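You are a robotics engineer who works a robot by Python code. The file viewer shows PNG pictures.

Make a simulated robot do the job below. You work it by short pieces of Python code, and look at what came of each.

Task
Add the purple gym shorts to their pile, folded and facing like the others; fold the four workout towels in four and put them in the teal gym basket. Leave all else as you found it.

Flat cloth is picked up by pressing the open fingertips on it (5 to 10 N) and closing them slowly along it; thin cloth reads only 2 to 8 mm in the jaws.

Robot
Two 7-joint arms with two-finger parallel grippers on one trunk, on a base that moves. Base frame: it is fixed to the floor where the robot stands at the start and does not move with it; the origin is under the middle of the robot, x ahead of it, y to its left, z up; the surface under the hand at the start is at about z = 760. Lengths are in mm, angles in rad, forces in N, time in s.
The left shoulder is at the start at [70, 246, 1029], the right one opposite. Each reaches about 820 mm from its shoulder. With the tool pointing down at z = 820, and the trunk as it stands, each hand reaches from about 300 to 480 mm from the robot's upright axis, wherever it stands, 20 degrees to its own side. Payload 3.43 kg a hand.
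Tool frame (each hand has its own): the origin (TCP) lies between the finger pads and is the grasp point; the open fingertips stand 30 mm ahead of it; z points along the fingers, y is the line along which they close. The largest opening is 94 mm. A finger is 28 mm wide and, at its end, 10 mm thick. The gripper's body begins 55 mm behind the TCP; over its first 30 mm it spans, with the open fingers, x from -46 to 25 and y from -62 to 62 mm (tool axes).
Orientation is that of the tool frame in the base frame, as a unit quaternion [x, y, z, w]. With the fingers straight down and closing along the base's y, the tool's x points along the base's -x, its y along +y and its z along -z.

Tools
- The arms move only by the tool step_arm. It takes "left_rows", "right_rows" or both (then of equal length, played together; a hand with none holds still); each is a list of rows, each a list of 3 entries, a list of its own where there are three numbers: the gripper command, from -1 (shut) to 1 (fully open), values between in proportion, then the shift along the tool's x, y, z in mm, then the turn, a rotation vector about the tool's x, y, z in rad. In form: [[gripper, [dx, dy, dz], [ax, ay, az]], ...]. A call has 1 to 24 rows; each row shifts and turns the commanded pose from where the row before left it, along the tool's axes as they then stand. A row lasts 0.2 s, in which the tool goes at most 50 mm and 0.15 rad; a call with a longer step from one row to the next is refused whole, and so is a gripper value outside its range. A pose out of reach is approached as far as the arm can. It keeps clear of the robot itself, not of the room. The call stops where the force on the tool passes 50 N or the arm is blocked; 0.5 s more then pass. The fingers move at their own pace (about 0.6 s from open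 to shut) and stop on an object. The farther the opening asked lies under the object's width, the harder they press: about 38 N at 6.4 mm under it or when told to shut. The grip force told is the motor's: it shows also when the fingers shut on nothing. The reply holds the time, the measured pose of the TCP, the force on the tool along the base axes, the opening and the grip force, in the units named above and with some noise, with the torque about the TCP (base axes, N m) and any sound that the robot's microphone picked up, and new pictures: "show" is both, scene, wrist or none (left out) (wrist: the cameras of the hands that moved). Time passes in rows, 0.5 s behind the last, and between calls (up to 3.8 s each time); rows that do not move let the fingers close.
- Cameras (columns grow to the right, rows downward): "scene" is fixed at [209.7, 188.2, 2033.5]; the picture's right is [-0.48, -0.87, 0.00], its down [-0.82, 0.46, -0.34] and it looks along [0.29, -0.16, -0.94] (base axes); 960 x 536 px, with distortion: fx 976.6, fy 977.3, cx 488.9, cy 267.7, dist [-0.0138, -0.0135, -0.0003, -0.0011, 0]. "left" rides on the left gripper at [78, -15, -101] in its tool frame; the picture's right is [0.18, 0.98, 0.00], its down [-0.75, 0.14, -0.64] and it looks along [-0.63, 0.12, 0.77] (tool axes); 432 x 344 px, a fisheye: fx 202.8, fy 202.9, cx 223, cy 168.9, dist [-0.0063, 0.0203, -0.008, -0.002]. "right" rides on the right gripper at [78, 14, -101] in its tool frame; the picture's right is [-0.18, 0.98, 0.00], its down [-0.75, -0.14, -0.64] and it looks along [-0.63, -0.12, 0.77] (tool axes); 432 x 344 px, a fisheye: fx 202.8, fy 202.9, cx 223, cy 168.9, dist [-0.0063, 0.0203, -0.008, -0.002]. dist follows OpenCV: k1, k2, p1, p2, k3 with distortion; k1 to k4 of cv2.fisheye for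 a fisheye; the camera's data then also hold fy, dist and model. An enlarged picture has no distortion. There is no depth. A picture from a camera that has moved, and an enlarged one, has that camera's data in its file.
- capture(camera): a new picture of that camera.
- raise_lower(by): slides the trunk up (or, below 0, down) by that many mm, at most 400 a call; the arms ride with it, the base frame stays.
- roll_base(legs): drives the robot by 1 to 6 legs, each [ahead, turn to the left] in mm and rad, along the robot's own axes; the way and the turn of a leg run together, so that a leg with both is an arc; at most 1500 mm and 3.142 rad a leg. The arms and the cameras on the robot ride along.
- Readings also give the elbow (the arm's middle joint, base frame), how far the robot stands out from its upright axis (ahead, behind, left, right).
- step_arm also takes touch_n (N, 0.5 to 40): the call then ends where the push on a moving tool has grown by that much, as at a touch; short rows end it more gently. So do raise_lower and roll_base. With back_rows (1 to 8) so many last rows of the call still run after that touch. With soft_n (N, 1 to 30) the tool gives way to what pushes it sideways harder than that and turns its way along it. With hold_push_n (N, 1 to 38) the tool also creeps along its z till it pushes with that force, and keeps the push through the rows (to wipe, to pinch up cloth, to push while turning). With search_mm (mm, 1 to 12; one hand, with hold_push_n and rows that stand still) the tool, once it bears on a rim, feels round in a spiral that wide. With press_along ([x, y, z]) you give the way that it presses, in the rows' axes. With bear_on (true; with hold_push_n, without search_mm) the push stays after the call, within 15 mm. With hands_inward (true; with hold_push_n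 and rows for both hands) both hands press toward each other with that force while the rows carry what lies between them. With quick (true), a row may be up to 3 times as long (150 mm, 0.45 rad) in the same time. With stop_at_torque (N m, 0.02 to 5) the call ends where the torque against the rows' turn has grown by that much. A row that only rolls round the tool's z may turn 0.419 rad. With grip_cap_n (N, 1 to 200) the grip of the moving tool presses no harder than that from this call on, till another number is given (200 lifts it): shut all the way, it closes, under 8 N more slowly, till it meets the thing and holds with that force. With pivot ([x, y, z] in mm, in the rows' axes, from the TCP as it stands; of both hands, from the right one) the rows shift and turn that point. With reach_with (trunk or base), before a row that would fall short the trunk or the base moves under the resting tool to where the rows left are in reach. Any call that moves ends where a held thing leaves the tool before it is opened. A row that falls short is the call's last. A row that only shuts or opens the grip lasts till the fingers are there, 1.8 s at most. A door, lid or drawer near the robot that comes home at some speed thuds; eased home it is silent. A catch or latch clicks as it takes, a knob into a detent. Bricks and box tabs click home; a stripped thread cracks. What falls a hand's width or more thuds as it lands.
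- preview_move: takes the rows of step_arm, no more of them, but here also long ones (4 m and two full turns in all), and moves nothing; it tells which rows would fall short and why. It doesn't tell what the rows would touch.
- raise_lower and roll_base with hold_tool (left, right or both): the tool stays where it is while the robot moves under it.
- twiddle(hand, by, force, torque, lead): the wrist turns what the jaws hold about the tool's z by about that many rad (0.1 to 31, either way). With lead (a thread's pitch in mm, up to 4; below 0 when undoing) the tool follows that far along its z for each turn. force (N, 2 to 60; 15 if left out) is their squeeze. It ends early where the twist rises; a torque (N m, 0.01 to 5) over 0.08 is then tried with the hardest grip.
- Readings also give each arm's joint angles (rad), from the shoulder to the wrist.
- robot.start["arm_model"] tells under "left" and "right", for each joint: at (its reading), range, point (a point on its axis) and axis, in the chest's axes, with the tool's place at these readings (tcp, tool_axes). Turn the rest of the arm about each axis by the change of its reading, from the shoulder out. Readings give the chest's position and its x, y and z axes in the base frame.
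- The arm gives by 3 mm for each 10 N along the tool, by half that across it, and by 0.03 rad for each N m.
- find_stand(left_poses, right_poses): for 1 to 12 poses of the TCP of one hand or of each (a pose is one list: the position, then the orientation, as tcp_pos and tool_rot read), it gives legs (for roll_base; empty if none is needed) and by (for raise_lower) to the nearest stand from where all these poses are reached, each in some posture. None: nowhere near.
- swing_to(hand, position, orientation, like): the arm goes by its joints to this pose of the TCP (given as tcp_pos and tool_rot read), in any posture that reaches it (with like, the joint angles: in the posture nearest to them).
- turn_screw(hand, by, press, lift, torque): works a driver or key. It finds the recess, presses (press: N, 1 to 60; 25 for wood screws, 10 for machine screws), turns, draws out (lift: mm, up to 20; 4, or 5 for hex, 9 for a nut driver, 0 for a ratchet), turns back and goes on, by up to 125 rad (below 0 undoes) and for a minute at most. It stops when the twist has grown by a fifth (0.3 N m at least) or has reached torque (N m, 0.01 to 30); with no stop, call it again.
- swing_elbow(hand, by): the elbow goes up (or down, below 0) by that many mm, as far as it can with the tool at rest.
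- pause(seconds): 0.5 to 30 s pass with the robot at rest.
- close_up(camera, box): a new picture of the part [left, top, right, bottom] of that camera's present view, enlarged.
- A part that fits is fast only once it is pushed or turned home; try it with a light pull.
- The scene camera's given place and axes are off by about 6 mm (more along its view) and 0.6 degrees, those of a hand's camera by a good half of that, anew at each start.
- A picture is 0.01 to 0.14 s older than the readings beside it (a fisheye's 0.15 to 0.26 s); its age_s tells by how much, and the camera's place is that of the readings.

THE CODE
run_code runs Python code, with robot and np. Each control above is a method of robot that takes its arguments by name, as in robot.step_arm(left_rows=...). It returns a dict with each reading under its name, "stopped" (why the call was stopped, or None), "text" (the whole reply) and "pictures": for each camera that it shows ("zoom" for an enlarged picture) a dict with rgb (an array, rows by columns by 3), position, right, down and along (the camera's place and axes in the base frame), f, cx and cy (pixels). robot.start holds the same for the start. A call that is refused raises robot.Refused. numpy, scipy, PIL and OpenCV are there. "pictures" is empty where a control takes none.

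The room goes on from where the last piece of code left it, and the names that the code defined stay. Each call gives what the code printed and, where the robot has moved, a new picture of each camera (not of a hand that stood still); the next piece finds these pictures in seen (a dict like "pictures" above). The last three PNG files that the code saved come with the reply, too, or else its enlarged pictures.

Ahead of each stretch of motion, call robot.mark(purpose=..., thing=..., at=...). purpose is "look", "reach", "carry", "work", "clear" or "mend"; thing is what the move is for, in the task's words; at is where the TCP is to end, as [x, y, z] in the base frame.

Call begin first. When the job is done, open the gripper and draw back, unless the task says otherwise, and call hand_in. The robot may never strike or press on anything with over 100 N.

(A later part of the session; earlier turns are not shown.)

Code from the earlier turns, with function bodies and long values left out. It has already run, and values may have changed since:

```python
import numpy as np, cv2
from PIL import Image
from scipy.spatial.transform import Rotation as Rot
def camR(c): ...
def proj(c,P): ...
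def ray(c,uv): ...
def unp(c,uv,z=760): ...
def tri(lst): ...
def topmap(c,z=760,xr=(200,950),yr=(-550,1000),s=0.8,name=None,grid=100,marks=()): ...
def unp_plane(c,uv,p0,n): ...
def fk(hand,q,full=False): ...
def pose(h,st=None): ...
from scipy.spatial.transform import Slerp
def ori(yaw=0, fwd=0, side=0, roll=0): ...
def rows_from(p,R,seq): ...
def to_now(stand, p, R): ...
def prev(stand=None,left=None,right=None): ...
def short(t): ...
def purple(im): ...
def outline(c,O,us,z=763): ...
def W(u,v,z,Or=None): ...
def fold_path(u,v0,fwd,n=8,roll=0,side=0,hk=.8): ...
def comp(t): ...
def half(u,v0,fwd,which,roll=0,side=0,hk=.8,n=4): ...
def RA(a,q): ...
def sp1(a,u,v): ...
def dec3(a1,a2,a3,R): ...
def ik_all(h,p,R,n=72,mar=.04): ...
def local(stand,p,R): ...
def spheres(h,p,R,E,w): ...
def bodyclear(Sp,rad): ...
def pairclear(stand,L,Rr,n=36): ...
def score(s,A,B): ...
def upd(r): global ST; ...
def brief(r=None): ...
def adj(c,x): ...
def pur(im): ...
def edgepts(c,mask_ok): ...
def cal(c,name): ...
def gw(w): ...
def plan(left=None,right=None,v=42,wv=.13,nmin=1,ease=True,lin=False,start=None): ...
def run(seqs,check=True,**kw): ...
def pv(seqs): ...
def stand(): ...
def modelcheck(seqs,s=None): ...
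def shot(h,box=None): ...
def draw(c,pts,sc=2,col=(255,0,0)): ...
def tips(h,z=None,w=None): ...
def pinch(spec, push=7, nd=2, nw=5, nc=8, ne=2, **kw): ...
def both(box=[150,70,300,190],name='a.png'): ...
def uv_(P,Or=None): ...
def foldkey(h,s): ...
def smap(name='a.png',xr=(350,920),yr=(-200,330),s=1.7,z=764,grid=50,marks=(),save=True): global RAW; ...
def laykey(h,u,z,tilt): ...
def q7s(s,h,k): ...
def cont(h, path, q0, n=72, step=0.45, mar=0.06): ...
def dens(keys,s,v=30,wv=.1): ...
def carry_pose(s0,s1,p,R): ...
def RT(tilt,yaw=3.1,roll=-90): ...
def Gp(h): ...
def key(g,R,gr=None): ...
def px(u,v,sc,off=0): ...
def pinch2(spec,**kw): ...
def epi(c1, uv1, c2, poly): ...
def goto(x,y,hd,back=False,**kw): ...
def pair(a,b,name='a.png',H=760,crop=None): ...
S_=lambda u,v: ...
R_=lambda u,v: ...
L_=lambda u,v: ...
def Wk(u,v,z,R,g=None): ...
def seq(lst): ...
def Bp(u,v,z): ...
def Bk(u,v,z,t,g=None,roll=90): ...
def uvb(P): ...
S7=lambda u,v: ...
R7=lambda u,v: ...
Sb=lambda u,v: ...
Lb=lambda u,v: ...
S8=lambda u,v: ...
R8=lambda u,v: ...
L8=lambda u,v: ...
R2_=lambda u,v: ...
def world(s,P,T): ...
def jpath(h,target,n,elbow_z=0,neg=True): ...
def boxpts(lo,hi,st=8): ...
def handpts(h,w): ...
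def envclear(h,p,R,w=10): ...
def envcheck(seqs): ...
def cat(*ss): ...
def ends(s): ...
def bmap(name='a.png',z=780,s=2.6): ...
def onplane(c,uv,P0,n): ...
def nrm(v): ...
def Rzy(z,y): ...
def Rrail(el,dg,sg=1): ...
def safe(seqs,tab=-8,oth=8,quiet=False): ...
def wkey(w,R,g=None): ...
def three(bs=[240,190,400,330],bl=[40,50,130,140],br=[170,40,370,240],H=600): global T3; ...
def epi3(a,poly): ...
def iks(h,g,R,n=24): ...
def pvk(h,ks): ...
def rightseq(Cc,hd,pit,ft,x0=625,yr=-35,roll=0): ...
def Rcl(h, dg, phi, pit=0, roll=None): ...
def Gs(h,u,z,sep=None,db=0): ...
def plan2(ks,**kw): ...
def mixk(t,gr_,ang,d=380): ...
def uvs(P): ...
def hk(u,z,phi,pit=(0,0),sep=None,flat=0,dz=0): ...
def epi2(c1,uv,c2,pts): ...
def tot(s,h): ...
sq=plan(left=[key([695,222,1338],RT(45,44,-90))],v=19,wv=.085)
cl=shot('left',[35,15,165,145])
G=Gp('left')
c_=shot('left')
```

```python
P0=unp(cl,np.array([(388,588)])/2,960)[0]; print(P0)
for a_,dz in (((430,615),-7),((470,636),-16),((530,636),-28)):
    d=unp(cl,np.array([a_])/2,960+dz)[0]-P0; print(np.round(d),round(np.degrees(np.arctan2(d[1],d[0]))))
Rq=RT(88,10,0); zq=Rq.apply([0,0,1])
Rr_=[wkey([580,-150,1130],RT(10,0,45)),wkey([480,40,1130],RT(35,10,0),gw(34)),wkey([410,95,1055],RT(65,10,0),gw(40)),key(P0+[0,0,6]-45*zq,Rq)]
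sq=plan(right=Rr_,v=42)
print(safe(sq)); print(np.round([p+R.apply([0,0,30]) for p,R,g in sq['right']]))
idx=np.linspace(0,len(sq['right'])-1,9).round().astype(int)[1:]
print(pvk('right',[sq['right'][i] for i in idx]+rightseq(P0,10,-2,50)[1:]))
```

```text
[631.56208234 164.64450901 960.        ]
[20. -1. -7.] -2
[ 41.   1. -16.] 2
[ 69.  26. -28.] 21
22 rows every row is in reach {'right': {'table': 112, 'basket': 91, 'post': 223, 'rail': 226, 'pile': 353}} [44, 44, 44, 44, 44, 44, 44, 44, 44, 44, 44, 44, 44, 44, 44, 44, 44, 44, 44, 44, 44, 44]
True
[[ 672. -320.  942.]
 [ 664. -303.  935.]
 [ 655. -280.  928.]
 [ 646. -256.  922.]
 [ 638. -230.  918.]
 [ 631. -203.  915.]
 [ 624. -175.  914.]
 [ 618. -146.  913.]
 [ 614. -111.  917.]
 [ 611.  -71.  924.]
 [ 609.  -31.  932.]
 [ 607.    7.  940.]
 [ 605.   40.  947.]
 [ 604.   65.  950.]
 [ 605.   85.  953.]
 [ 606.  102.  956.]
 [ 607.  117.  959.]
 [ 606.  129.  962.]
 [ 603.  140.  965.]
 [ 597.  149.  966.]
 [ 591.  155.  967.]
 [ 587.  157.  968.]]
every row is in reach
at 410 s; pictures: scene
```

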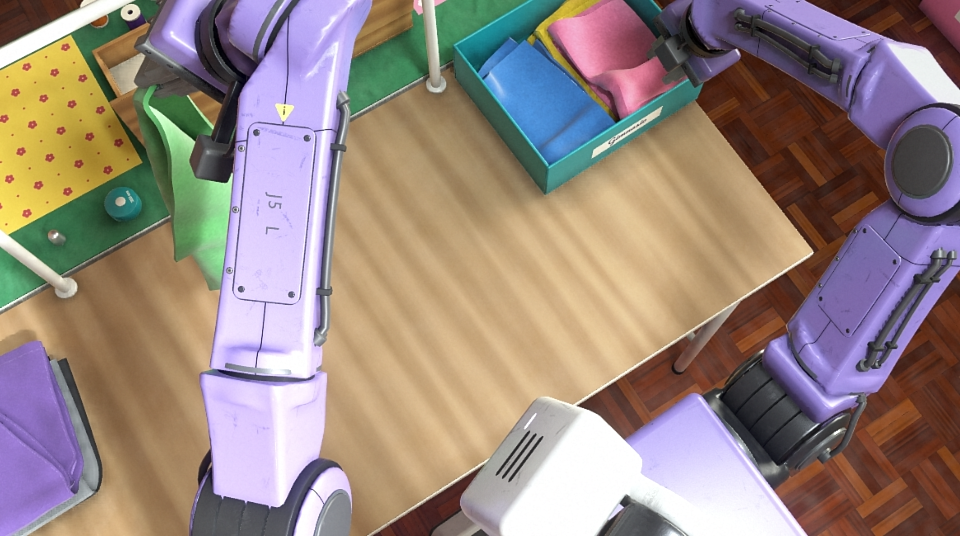

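```python
Rr_=[wkey([580,-150,1130],RT(10,0,45)),wkey([470,40,1130],RT(35,10,0),gw(34)),wkey([396,95,1055],RT(65,10,0),gw(40)),key(P0+[0,0,6]-46*zq,Rq)]
sq=plan(right=Rr_,v=42)
idx=np.linspace(0,len(sq['right'])-1,9).round().astype(int)[1:]
t=pvk('right',[sq['right'][i] for i in idx]+rightseq(P0,10,-2,50)[1:]); print(t)
if safe(sq) and 'every' in t:
    robot.mark(purpose='reach',thing='green workout towel',at=[float(x) for x in key(P0+[0,0,6]+18*zq,Rq)[0]])
    print(run(sq)); brief()
```

```text
every row is in reach
22 rows every row is in reach {'right': {'table': 112, 'basket': 91, 'post': 222, 'rail': 225, 'pile': 353}} [44, 44, 44, 44, 44, 44, 44, 44, 44, 44, 44, 44, 44, 44, 44, 44, 44, 44, 44, 44, 44, 44]
rows 22 err {'right': 1.4} stop None ["right joints allow a turn about the tool's z of: [0.698, -4.363]", 'stops so far: 1, the hardest at 53 N']
True
t=415.8 stop=None base=[141.9, 82.8, 0.088] chest z=1092.4
 left: p=[679.9, 206.8, 1359.4] F=[0.4, -2.1, -1.0] w=4.5 gf=10.9 q=[2.688, -0.134, 0.859, 0.764, -0.33, -2.136, 0.344] el=[337.0, 284.0, 1339.0]
 right: p=[556.3, 151.2, 969.9] F=[-0.4, 1.5, -0.4] w=38.5 gf=0.0 q=[1.609, 0.178, 1.168, 2.239, -2.124, -2.59, 3.007] el=[526.0, -156.0, 1092.0]
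at 416 s; pictures: scene, right
```

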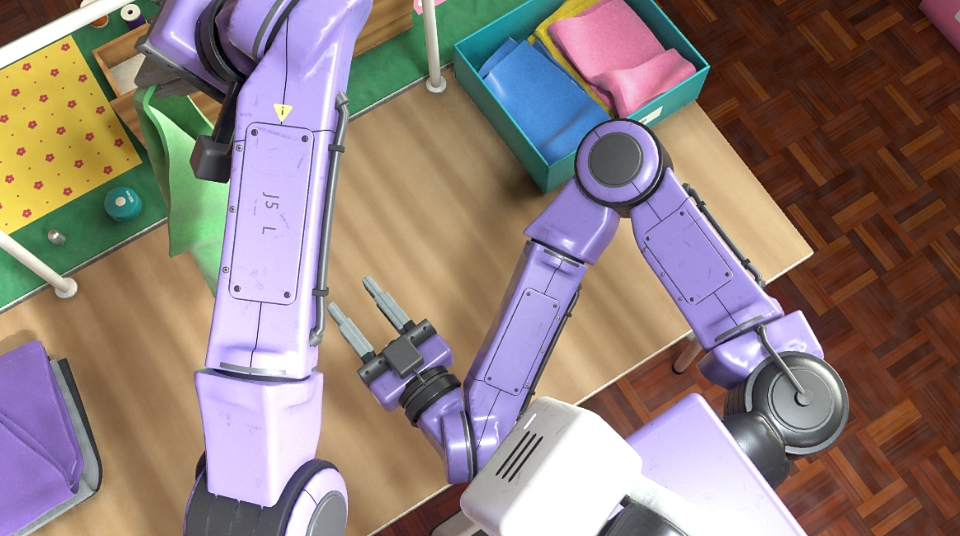

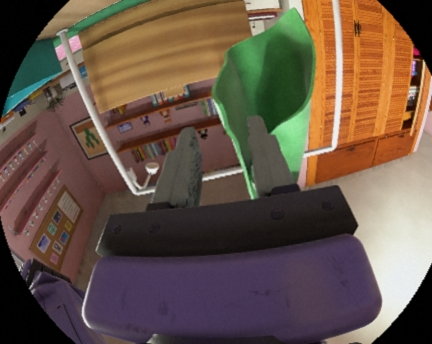

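```python
cl=shot('left',[10,30,110,130]); cr=shot('right',[165,60,305,200]); print(pair(cl,cr,H=800))
```

```text
800
at 419 s; pictures: a.png
```

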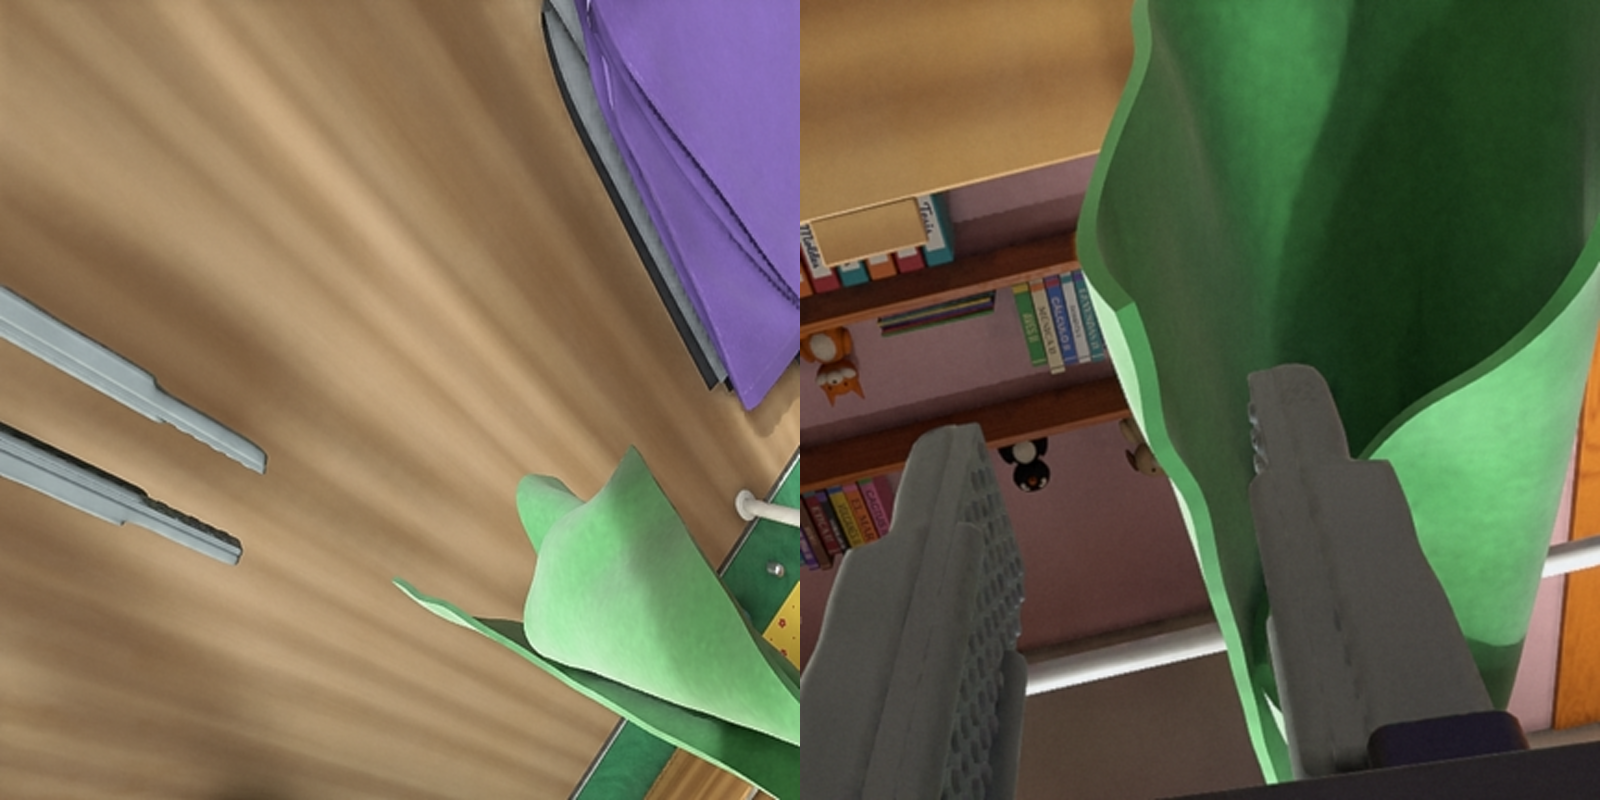

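```python
s3=432/800
C2,e=tri([(cl,np.array((394,580))*s3),(cr,np.array((327,307))*s3)]); print(C2,e,np.round(pose('right')[1].inv().apply(C2-Gp('right')),1))
PL=np.array([(395,580),(420,597),(445,605),(472,620),(520,645),(600,695),(700,753)])*s3
for b_ in [(338,345),(352,400),(365,450),(395,490),(412,570),(440,660)]:
    p,e=epi2(cr,np.array(b_)*s3,cl,PL); print('long',np.round(p-C2),e)
PL=np.array([(394,582),(415,603),(445,620),(475,630),(520,650)])*s3
for b_ in [(305,288),(287,260),(288,215),(305,160)]:
    p,e=epi2(cr,np.array(b_)*s3,cl,PL); print('short',np.round(p-C2),e)
cl=shot('left',[10,30,110,130]); cr=shot('right',[165,60,305,200]); print(pair(cl,cr,H=800))
```

```text
[637.9 166.5 961.8] [0.5, 0.5] [ 5.4  0.8 53.2]
long [15.  3. 14.] 0.0
long [-2.  2. 19.] 0.0
long [-1.  3. 31.] 0.0
long [31. 12. 61.] 0.0
long [ 8.  9. 70.] 0.0
long [ 4. 12. 96.] 0.0
short [36.  0.  7.] 0.0
short [ 8. -4. -8.] 0.0
short [  3.  -3. -17.] 0.1
short [ 70.   8. -11.] 1.6
800
at 419 s; pictures: a.png
```

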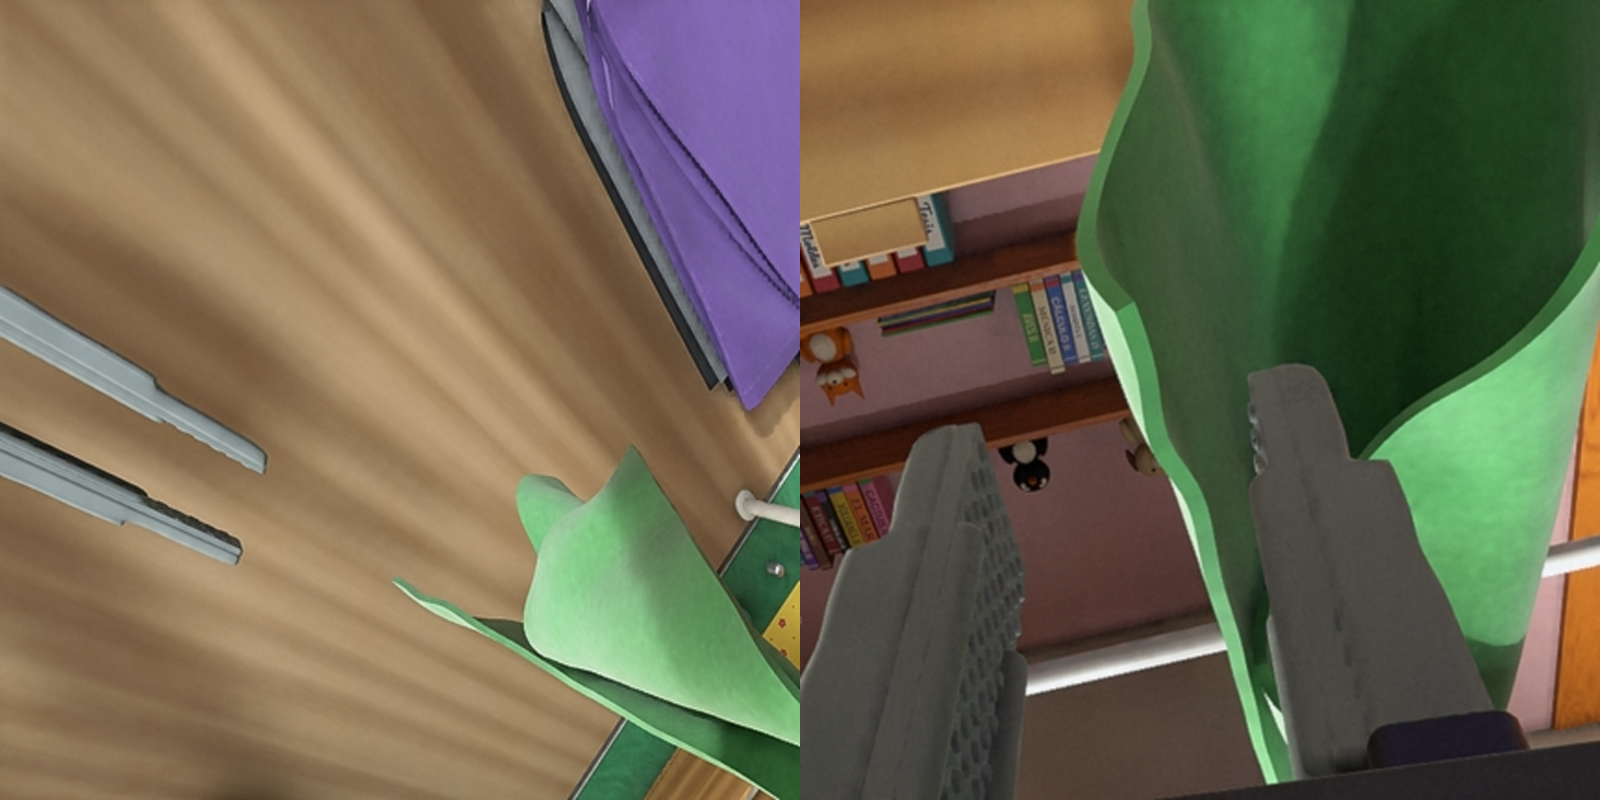

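```python
gq=C2+19*np.array([np.cos(np.radians(2)),np.sin(np.radians(2)),0])+[0,0,7]; Rq=RT(90,10,0)
print(np.round(Rq.inv().apply(C2-gq),1))
s=plan(right=[key(gq,Rq)],v=26)
s['right']+=seq([(gq,Rq,34),(gq,Rq,16),(gq,Rq,-1),(gq,Rq,-1)])
if safe(s):
    print(run(s)); brief()
    cl=shot('left',[10,30,110,130]); cr=shot('right',[165,60,305,200]); print(pair(cl,cr,H=800))
```

```text
[  7.    2.6 -18.8]
9 rows every row is in reach {'right': {'table': 109, 'basket': 272, 'post': 328, 'rail': 321, 'pile': 337}} [44, 44, 44, 44, 44, 44, 44, 44, 44]
rows 9 err {'right': 1.2} stop None ["right joints allow a turn about the tool's z of: [0.698, -2.618]", 'stops so far: 1, the hardest at 53 N']
True
t=421.0 stop=None base=[141.9, 82.8, 0.088] chest z=1091.6
 left: p=[680.0, 206.9, 1359.4] F=[0.3, -2.3, -1.0] w=4.5 gf=11.0 q=[2.686, -0.136, 0.859, 0.759, -0.33, -2.14, 0.342] el=[337.0, 284.0, 1338.0]
 right: p=[627.8, 162.0, 967.7] F=[-0.8, 1.5, -0.4] w=2.9 gf=39.0 q=[1.703, 0.188, 1.101, 2.059, -2.372, -2.196, 2.808] el=[525.0, -159.0, 1117.0]
800
at 421 s; pictures: scene, right, a.png
```

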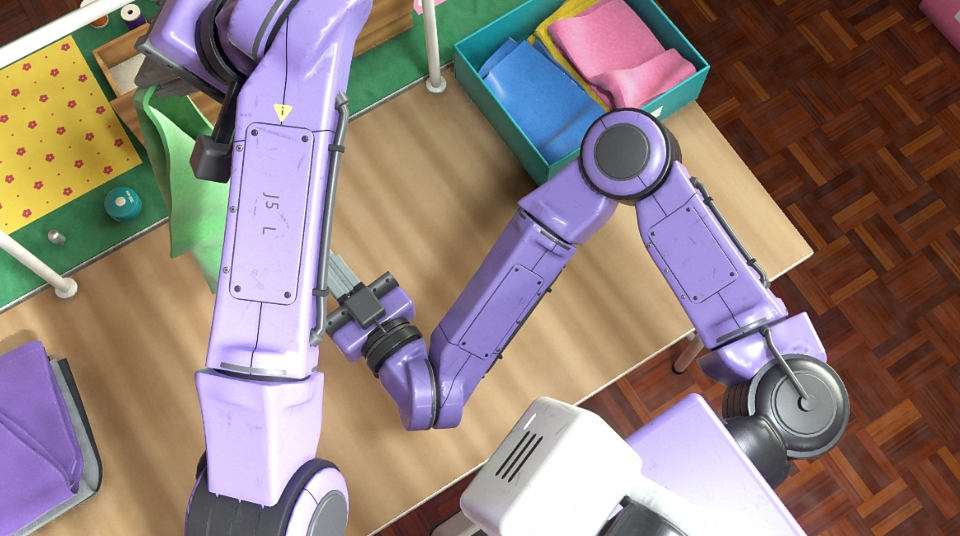

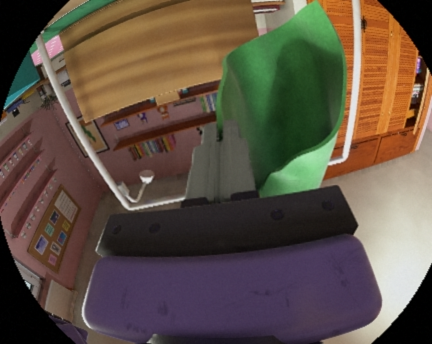

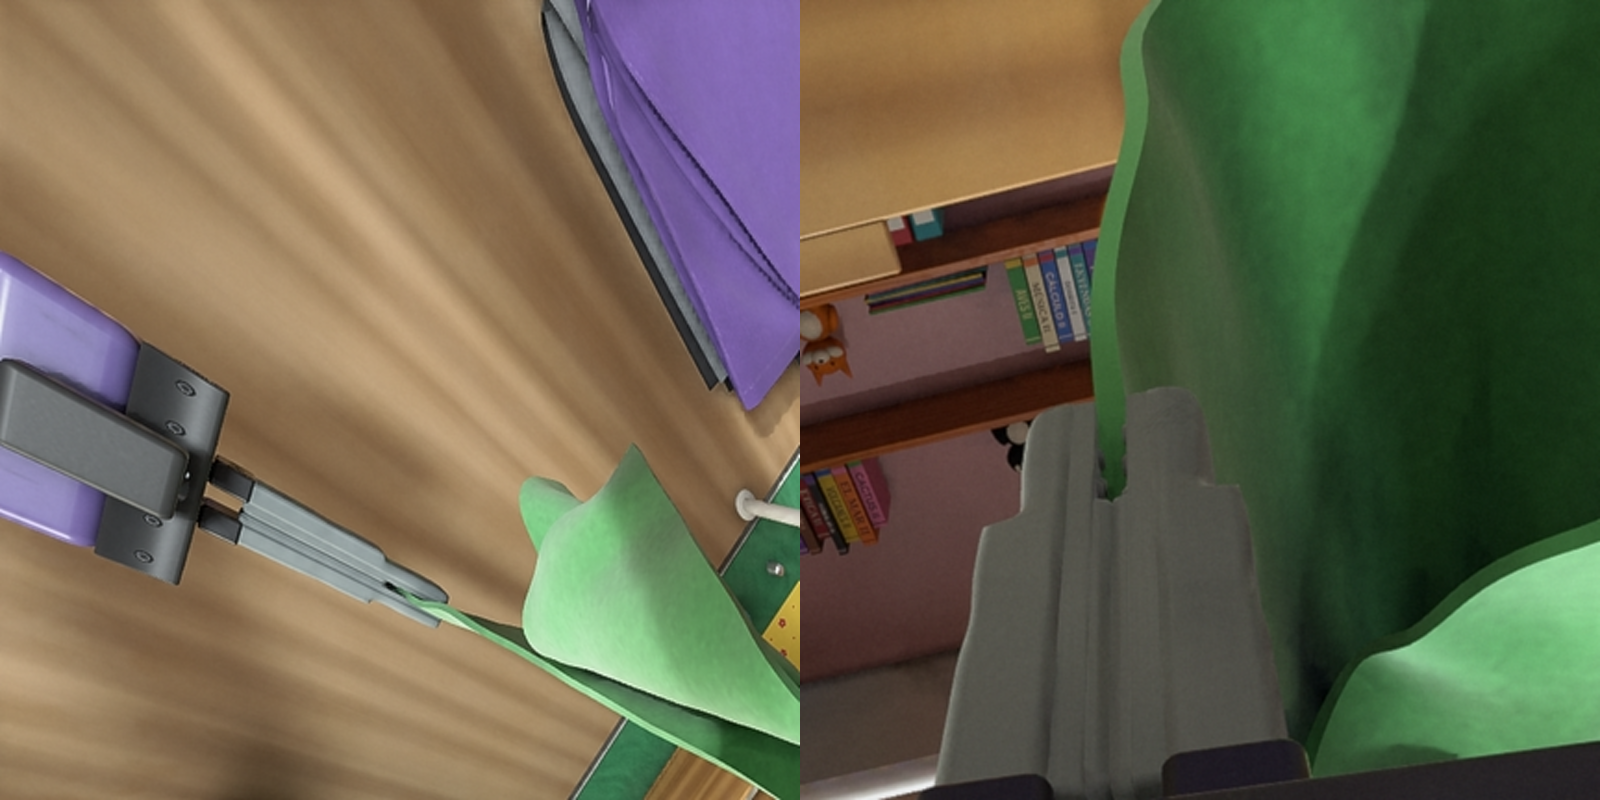

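```python
HD=3.0; Us=np.array([np.cos(np.radians(HD)),np.sin(np.radians(HD)),0]); Vs=np.array([-Us[1],Us[0],0])
Os=np.array([622.,152,0]); SEP=382; ab={'left':(18,12),'right':(9.2,18)}; DG={'left':62,'right':12}
k1=hk(-4,1018,(55,60),(10,0),dz=4)
gl,gr=Gp('left'),Gp('right'); Rl,Rr=pose('left')[1],pose('right')[1]
def mixk(t,gr_,ang,d=376):
    v=np.array([-15*t+35*(1-t),d*np.cos(np.radians(ang)),d*np.sin(np.radians(ang))])
    return {'right':key(gr_,Slerp([0,1],Rot.concatenate([Rr,k1['right'][1]]))(t)),'left':key(np.array(gr_)+v,Slerp([0,1],Rot.concatenate([Rl,k1['left'][1]]))(t))}
ks=[mixk(.33,[655,100,1005],54),mixk(.66,[645,20,1025],27),k1]
sqA=plan2(ks,v=36); print(safe(sqA))
print(np.round([np.linalg.norm((a[0]+a[1].apply([0,0,30]))-(b[0]+b[1].apply([0,0,30]))) for a,b in zip(sqA['left'],sqA['right'])]))
ksB=[hk(2,982,(55,60),(10,0),dz=4),hk(60,940,(55,60),(10,0),dz=4),hk(140,892,(42,55),(16,0),dz=3),hk(140,872,(38,55),(19,0),dz=2),hk(100,855,(22,50),(28,0),flat=.5),hk(60,825,(10,46),(34,0),flat=1),hk(42,784,(2,44),(38,0),flat=1)]
sqB=plan2(ksB,v=26,start=ends(sqA)); print(safe(cat(sqA,sqB)))
```

```text
16 rows every row is in reach {'left': {'table': 228, 'basket': 543, 'post': 188, 'rail': 176, 'pile': 173}, 'right': {'table': 113, 'basket': 197, 'post': 233, 'rail': 247, 'pile': 346}} [58, 80, 103, 121, 137, 138, 141, 147, 155, 163, 170, 177, 183, 188, 191, 192]
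True
[375. 372. 371. 372. 375. 378. 377. 377. 377. 376. 375. 375. 377. 379.
 381. 382.]
32 rows every row is in reach {'left': {'table': 22, 'basket': 492, 'post': 45, 'rail': 170, 'pile': 33}, 'right': {'table': 22, 'basket': 36, 'post': 100, 'rail': 212, 'pile': 346}} [58, 80, 103, 121, 137, 138, 141, 147, 155, 163, 170, 177, 183, 188, 191, 192, 193, 194, 195, 192, 189, 186, 181, 175, 163, 152, 150, 143, 130, 113, 95, 85]
True
at 421 s; pictures: scene
```

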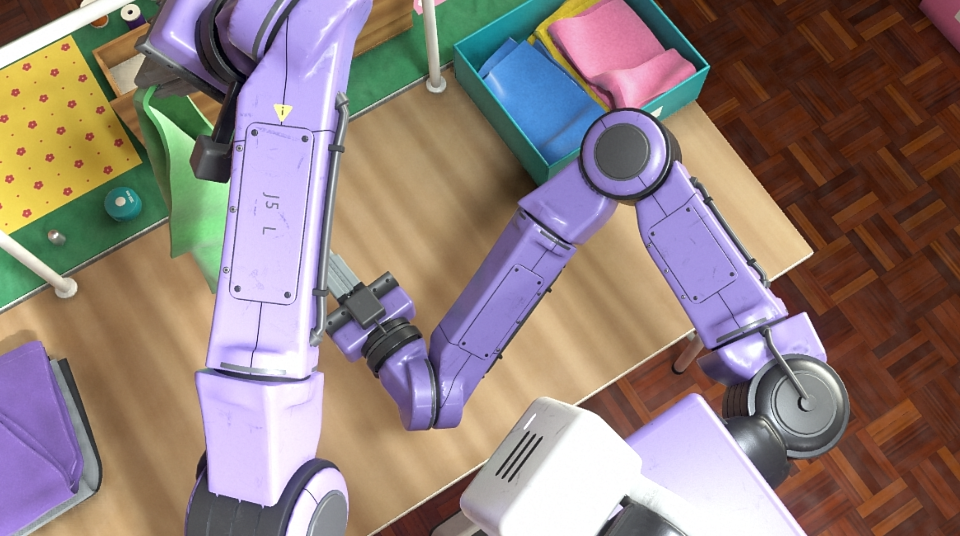

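```python
robot.mark(purpose='work',thing='green workout towel',at=[float(x) for x in sqA['right'][-1][0]])
print(run(sqA)); brief()
```

```text
rows 16 err {'left': 2.1, 'right': 1.1} stop None ["left joints allow a turn about the tool's z of: [1.571, -5.236]", "right joints allow a turn about the tool's z of: [3.316, -2.967]", 'stops so far: 1, the hardest at 53 N']
True
t=424.9 stop=None base=[141.9, 82.8, 0.088] chest z=1091.7
 left: p=[601.2, 363.6, 1038.2] F=[1.0, -1.7, -0.2] w=4.5 gf=11.3 q=[2.077, 1.363, 1.115, 1.834, -0.108, -1.295, -1.506] el=[245.0, 616.0, 1122.0]
 right: p=[614.2, -50.0, 1035.9] F=[-0.2, 0.7, 0.3] w=2.9 gf=38.2 q=[2.665, 1.007, 0.785, 2.292, -1.122, -1.162, -0.099] el=[354.0, -382.0, 1236.0]
at 425 s; pictures: scene, right, left
```

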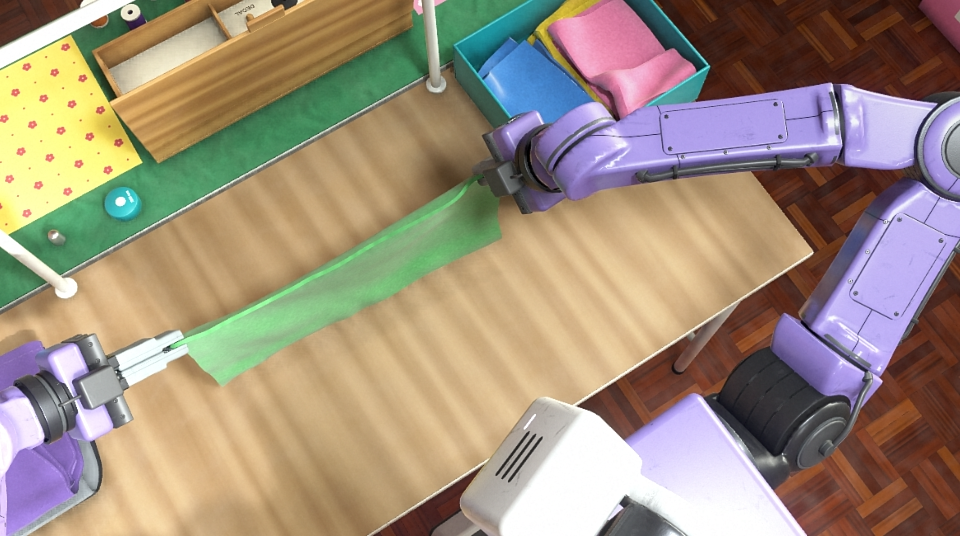

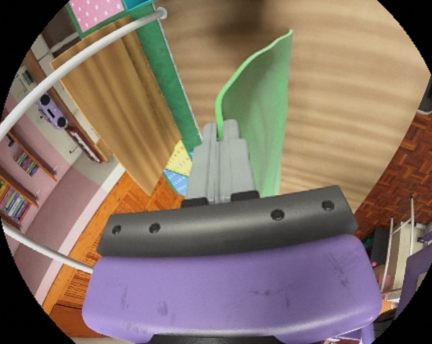

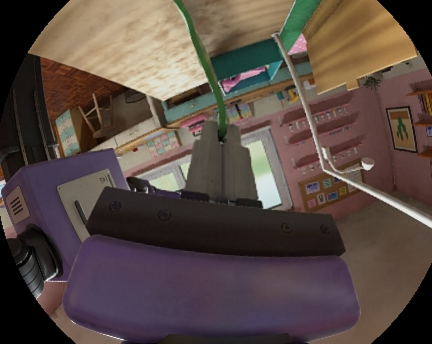

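```python
cs=shot('scene',[150,150,540,400]); cr=shot('right',[170,0,340,200]); print(pair(cs,cr,H=700),cs['rgb'].shape)
```

```text
1249 (538, 960, 3)
at 426 s; pictures: a.png
```

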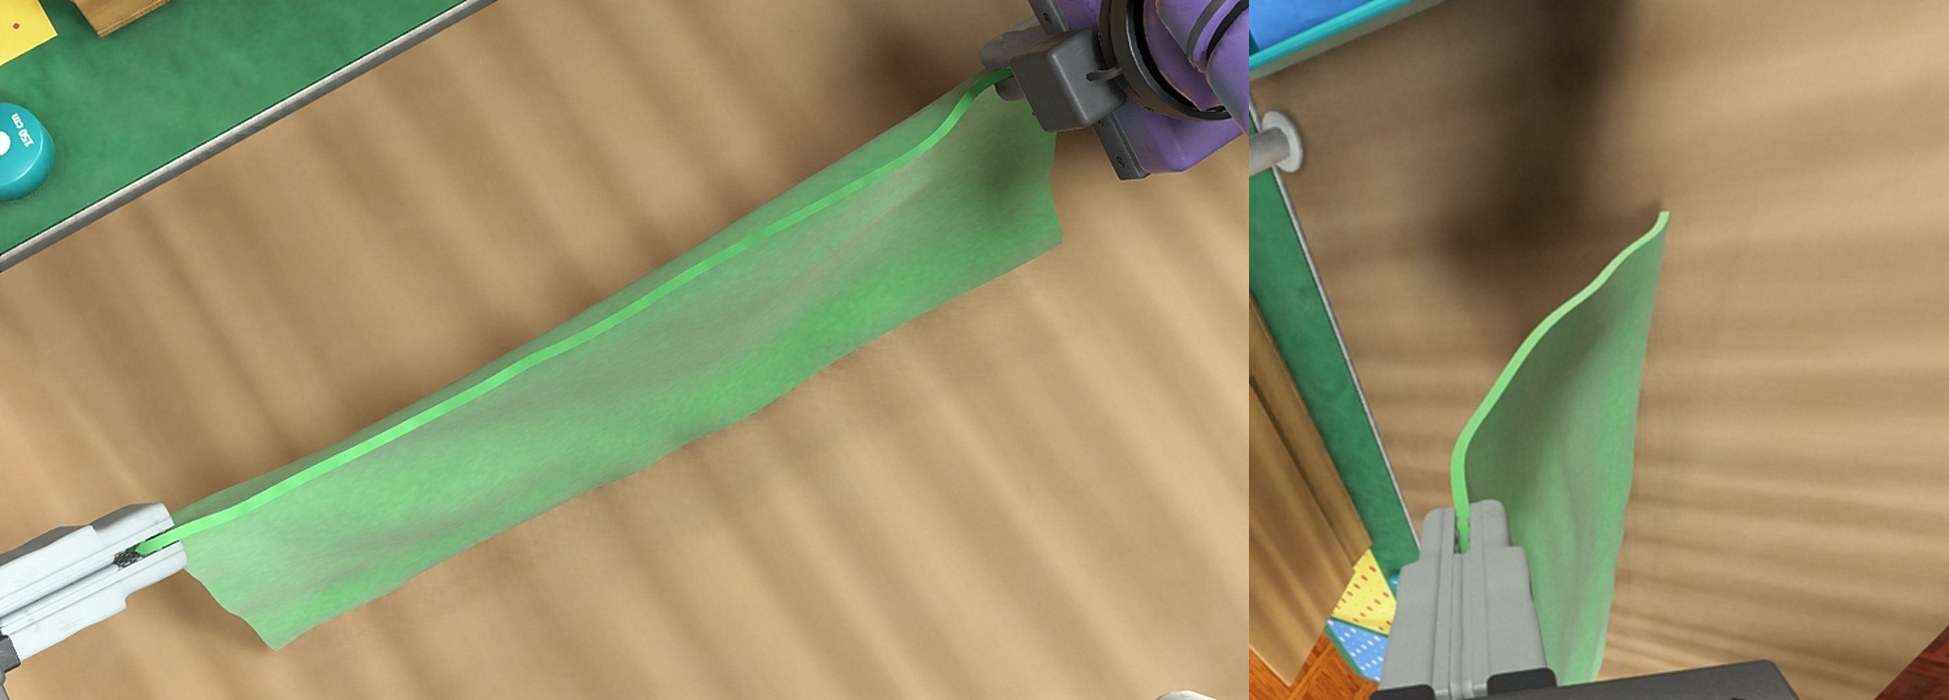

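```python
s1=538/700; s2=432/700
p,e=tri([(cs,np.array((1061,241))*s1),(cr,np.array((1665-1249,212))*s2)]); print(uvs(p),e,uvs(Gp('right')),uvs(Gp('left')))
print(uvs(unp(cs,np.array([(276,650),(640,472)])*s1,p[2])))
zt=1018-(p[2]-762)   # hand height at touch-down
print(zt)
ksB=[hk(2,zt+8,(55,60),(10,0),dz=4),hk(62,zt-30,(55,60),(10,0),dz=4),hk(138,zt-80,(42,55),(16,0),dz=3)]
sqB=plan2(ksB,v=24)
if safe(sqB) and 960<zt<995:
    robot.mark(purpose='work',thing='green workout towel',at=[float(x) for x in sqB['right'][-1][0]])
    print(run(sqB)); brief()
    smap('a.png',(540,860),(-130,440),2.2,762)
```

```text
[[  -9.4 -219.   791.2]] [0.6, 0.6] [[  -3.8 -195.1 1010.4]] [[  -5.9  186.4 1023.8]]
[[  9.4 196.7 791.2]
 [ -4.4  12.3 791.2]]
988.8
10 rows every row is in reach {'left': {'table': 130, 'basket': 505, 'post': 49, 'rail': 165, 'pile': 77}, 'right': {'table': 144, 'basket': 104, 'post': 102, 'rail': 209, 'pile': 560}} [193, 195, 194, 191, 189, 187, 185, 181, 177, 174]
rows 10 err {'left': 1.5, 'right': 0.7} stop None ["left joints allow a turn about the tool's z of: [1.047, -5.411]", "right joints allow a turn about the tool's z of: [3.142, -2.793]", 'stops so far: 1, the hardest at 53 N']
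True
t=429.0 stop=None base=[141.9, 82.8, 0.088] chest z=1093.0
 left: p=[743.8, 369.4, 928.1] F=[0.4, -2.5, -0.3] w=4.5 gf=10.6 q=[1.682, 0.845, 1.161, 1.133, 0.117, -1.325, -2.066] el=[383.0, 550.0, 1105.0]
 right: p=[753.5, -42.5, 924.9] F=[-0.9, 1.2, 0.4] w=2.9 gf=38.1 q=[2.201, 0.744, 0.761, 1.866, -1.55, -0.744, -0.197] el=[447.0, -320.0, 1209.0]
at 429 s; pictures: scene, right, left, a.png
```

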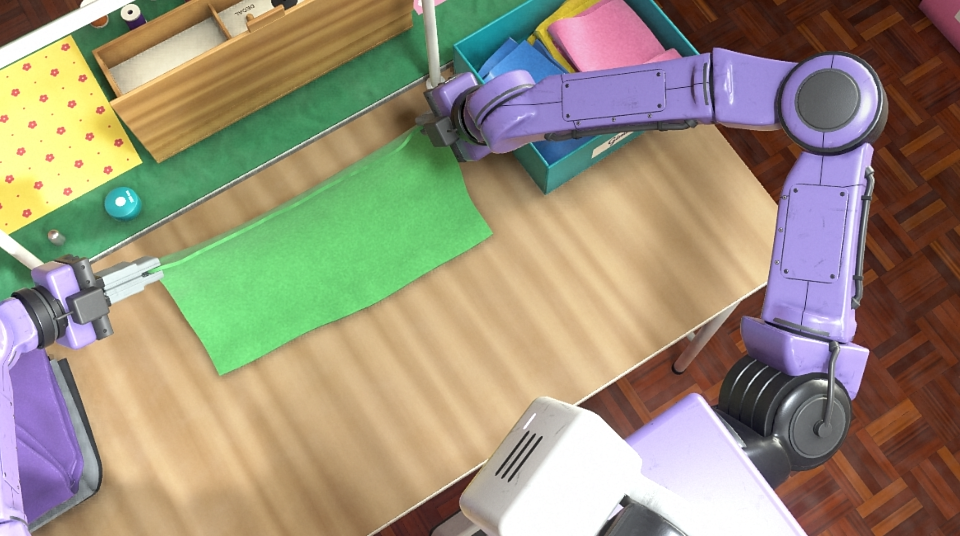

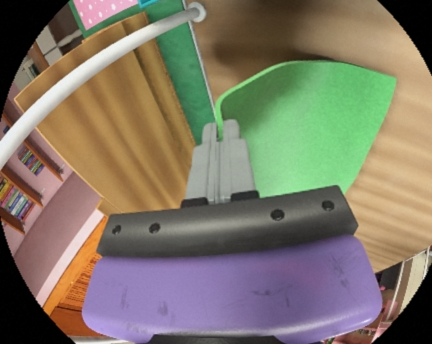

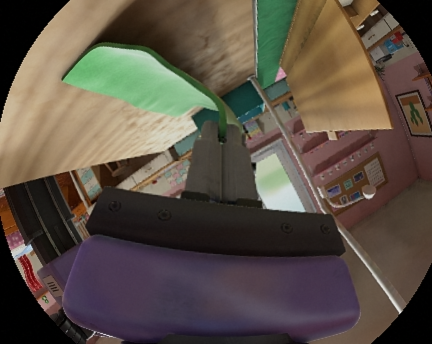

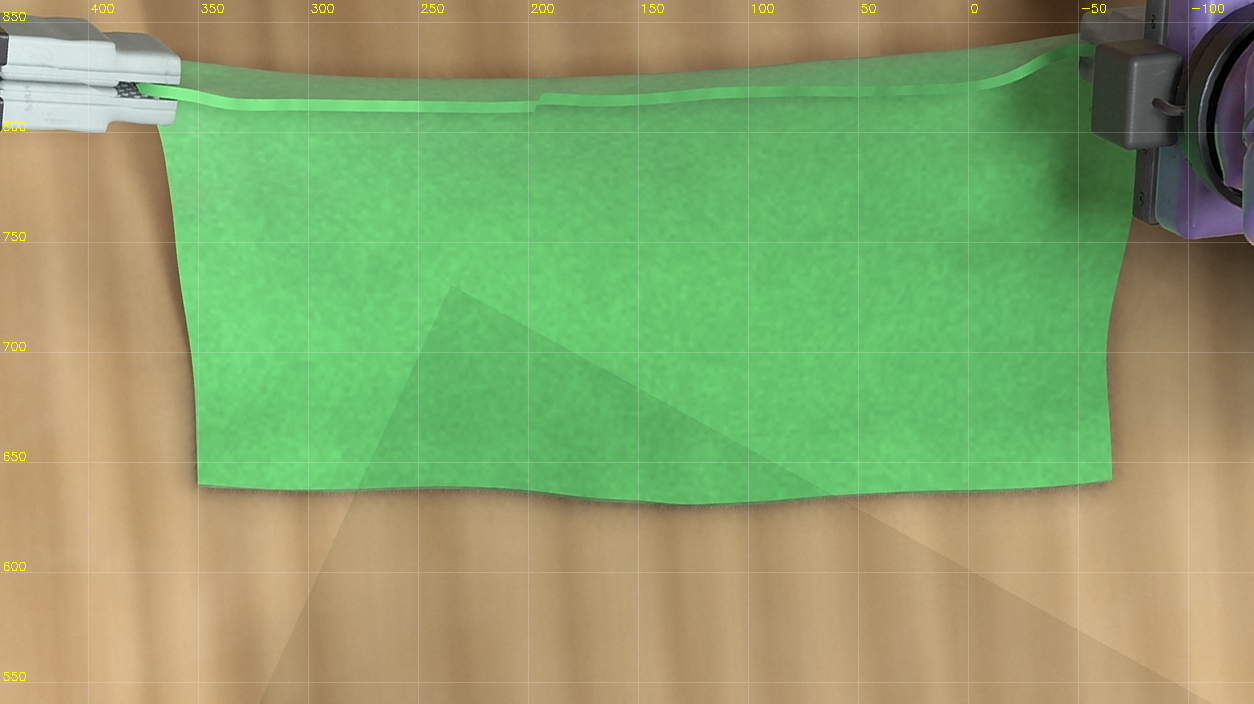

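```python
HD=0.6; Us=np.array([np.cos(np.radians(HD)),np.sin(np.radians(HD)),0]); Vs=np.array([-Us[1],Us[0],0]); Os=np.array([638.,143.5,0])
print(uvs(Gp('left')),uvs(Gp('right')))
DG={'left':62,'right':16}
ksB=[hk(120,880,(38,55),(19,0),dz=2),hk(86,860,(22,52),(28,0),flat=.5),hk(48,828,(10,47),(34,0),flat=1),hk(25,785,(2,44),(38,0),flat=1)]
sqB=plan2(ksB,v=22)
ok=safe(sqB)
ks=[sqB['right'][i] for i in (2,4,6,8,-1)]+[key([640,-45,810],RT(48,18,88)),key([640,-45,850],RT(38,22,70)),key([690,70,865],RT(18,15,30)),key([700,140,770],ori(1)),key([700,140,1000],ori(1)),Bk(120,-60,1062,28),Bk(300,-60,1060,68),Bk(160,-60,922,70),Bk(60,-60,876,68),Bk(44,-60,830,18)]
t=pvk('right',ks); print(t)
if ok and 'every' in t:
    robot.mark(purpose='work',thing='green workout towel',at=[float(x) for x in sqB['right'][-1][0]])
    print(run(sqB)); brief()
    smap('a.png',(540,860),(-130,440),2.2,768)
```

```text
[[113.5 199.4 913. ]] [[ 130.  -180.4  900.8]]
10 rows every row is in reach {'left': {'table': 23, 'basket': 482, 'post': 36, 'rail': 167, 'pile': 41}, 'right': {'table': 23, 'basket': 41, 'post': 102, 'rail': 215, 'pile': 557}} [172, 168, 160, 156, 148, 137, 125, 109, 94, 86]
R[14] joint 3, 5 40.0
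at 429 s; pictures: scene
```

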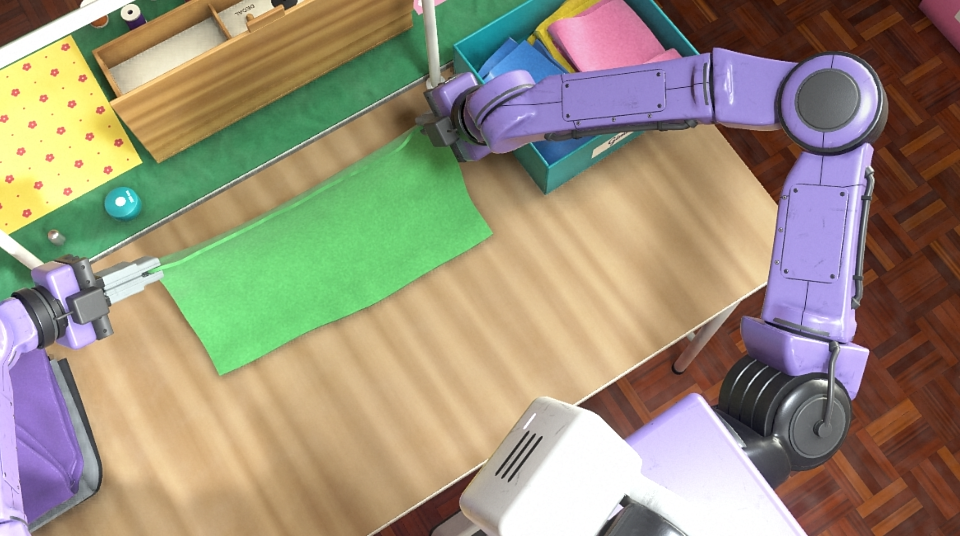

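```python
robot.mark(purpose='work',thing='green workout towel',at=[float(x) for x in sqB['right'][-1][0]])
print(run(sqB)); brief()
smap('a.png',(540,860),(-130,440),2.2,768)
```

```text
rows 10 err {'left': 0.6, 'right': 1.3} stop None ["left joints allow a turn about the tool's z of: [0.349, -6.283]", "right joints allow a turn about the tool's z of: [2.793, -4.014]", 'stops so far: 1, the hardest at 53 N']
True
t=432.0 stop=None base=[141.9, 82.8, 0.088] chest z=1091.7
 left: p=[649.3, 351.5, 804.0] F=[0.9, -2.5, 0.4] w=4.5 gf=11.1 q=[1.595, 1.148, 1.061, 1.724, -0.445, -0.616, -2.747] el=[308.0, 598.0, 1081.0]
 right: p=[650.0, -59.8, 804.4] F=[-0.6, 2.4, 1.0] w=2.9 gf=38.4 q=[1.803, 1.042, 0.775, 2.236, -2.683, -0.887, 0.546] el=[421.0, -382.0, 1109.0]
at 432 s; pictures: scene, right, left, a.png
```

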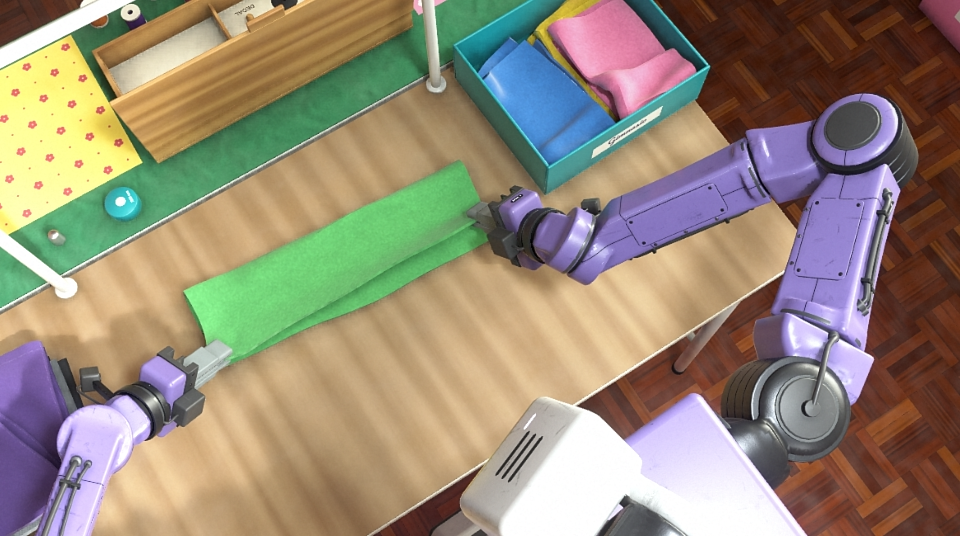

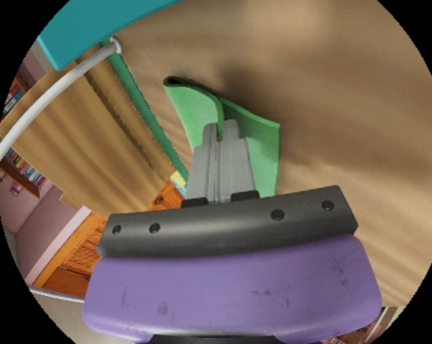

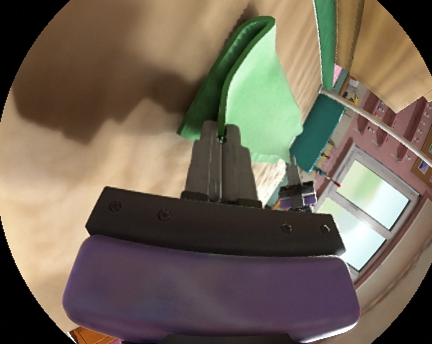

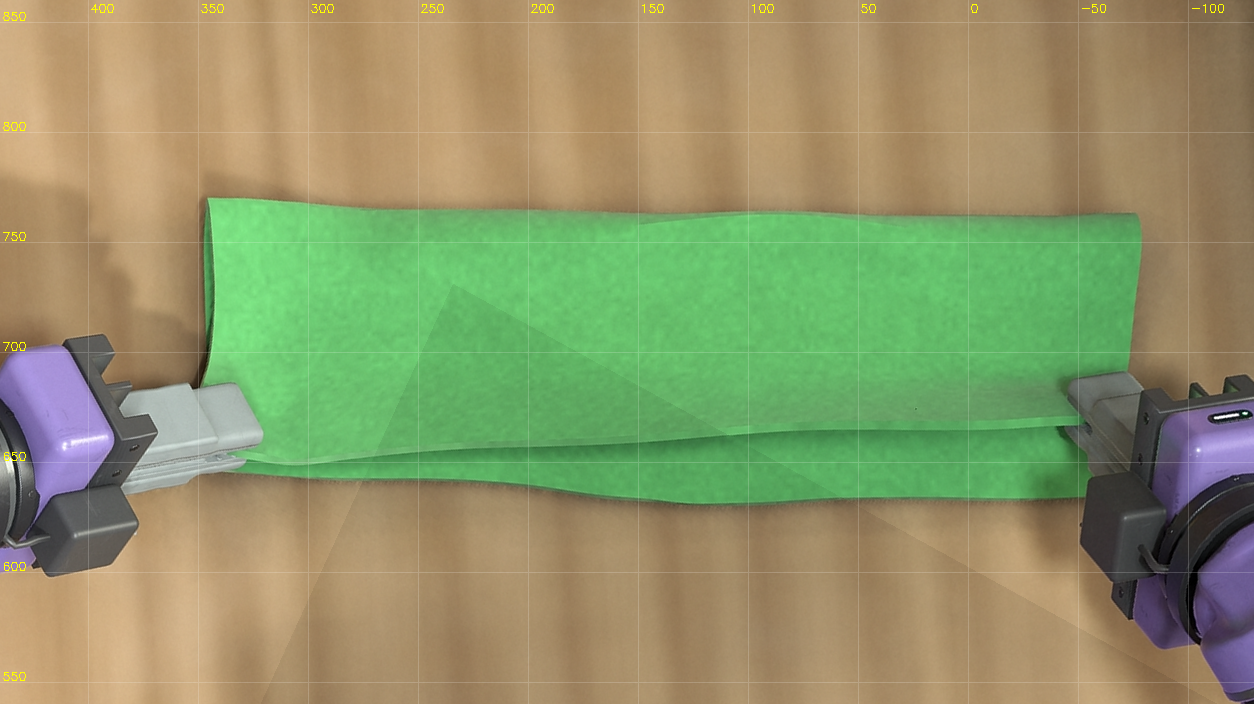

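```python
gl,gr=Gp('left')-2*Us+[0,1,-1],Gp('right')-17*Us+[0,1,-1]; Rl,Rr=pose('left')[1],pose('right')[1]
zl,zr=Rl.apply([0,0,1]),Rr.apply([0,0,1])
a={'left':seq([(gl+Us,Rl,-1),(gl,Rl,-1)]),'right':seq([(gr+8*Us,Rr,-1),(gr,Rr,-1)])}
print(safe(a))
robot.mark(purpose='work',thing='green workout towel',at=[float(x) for x in a['right'][-1][0]])
print(run(a)); brief()
smap('a.png',(540,860),(-130,440),2.2,768)
```

```text
2 rows every row is in reach {'left': {'table': 22, 'basket': 484, 'post': 138, 'rail': 307, 'pile': 39}, 'right': {'table': 21, 'basket': 54, 'post': 219, 'rail': 397, 'pile': 556}} [85, 85]
True
rows 2 err {'left': 0.9, 'right': 0.4} stop None ["left joints allow a turn about the tool's z of: [0.349, -6.283]", "right joints allow a turn about the tool's z of: [2.793, -4.014]", 'stops so far: 1, the hardest at 53 N']
True
t=432.9 stop=None base=[141.9, 82.8, 0.088] chest z=1091.7
 left: p=[647.8, 352.1, 802.4] F=[1.1, -2.3, 0.8] w=4.5 gf=11.2 q=[1.592, 1.152, 1.061, 1.728, -0.445, -0.614, -2.752] el=[307.0, 598.0, 1080.0]
 right: p=[632.8, -59.3, 803.6] F=[-0.2, 2.0, 0.5] w=2.9 gf=37.8 q=[1.792, 1.07, 0.766, 2.288, -2.705, -0.93, 0.567] el=[415.0, -387.0, 1106.0]
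at 433 s; pictures: scene, right, a.png
```

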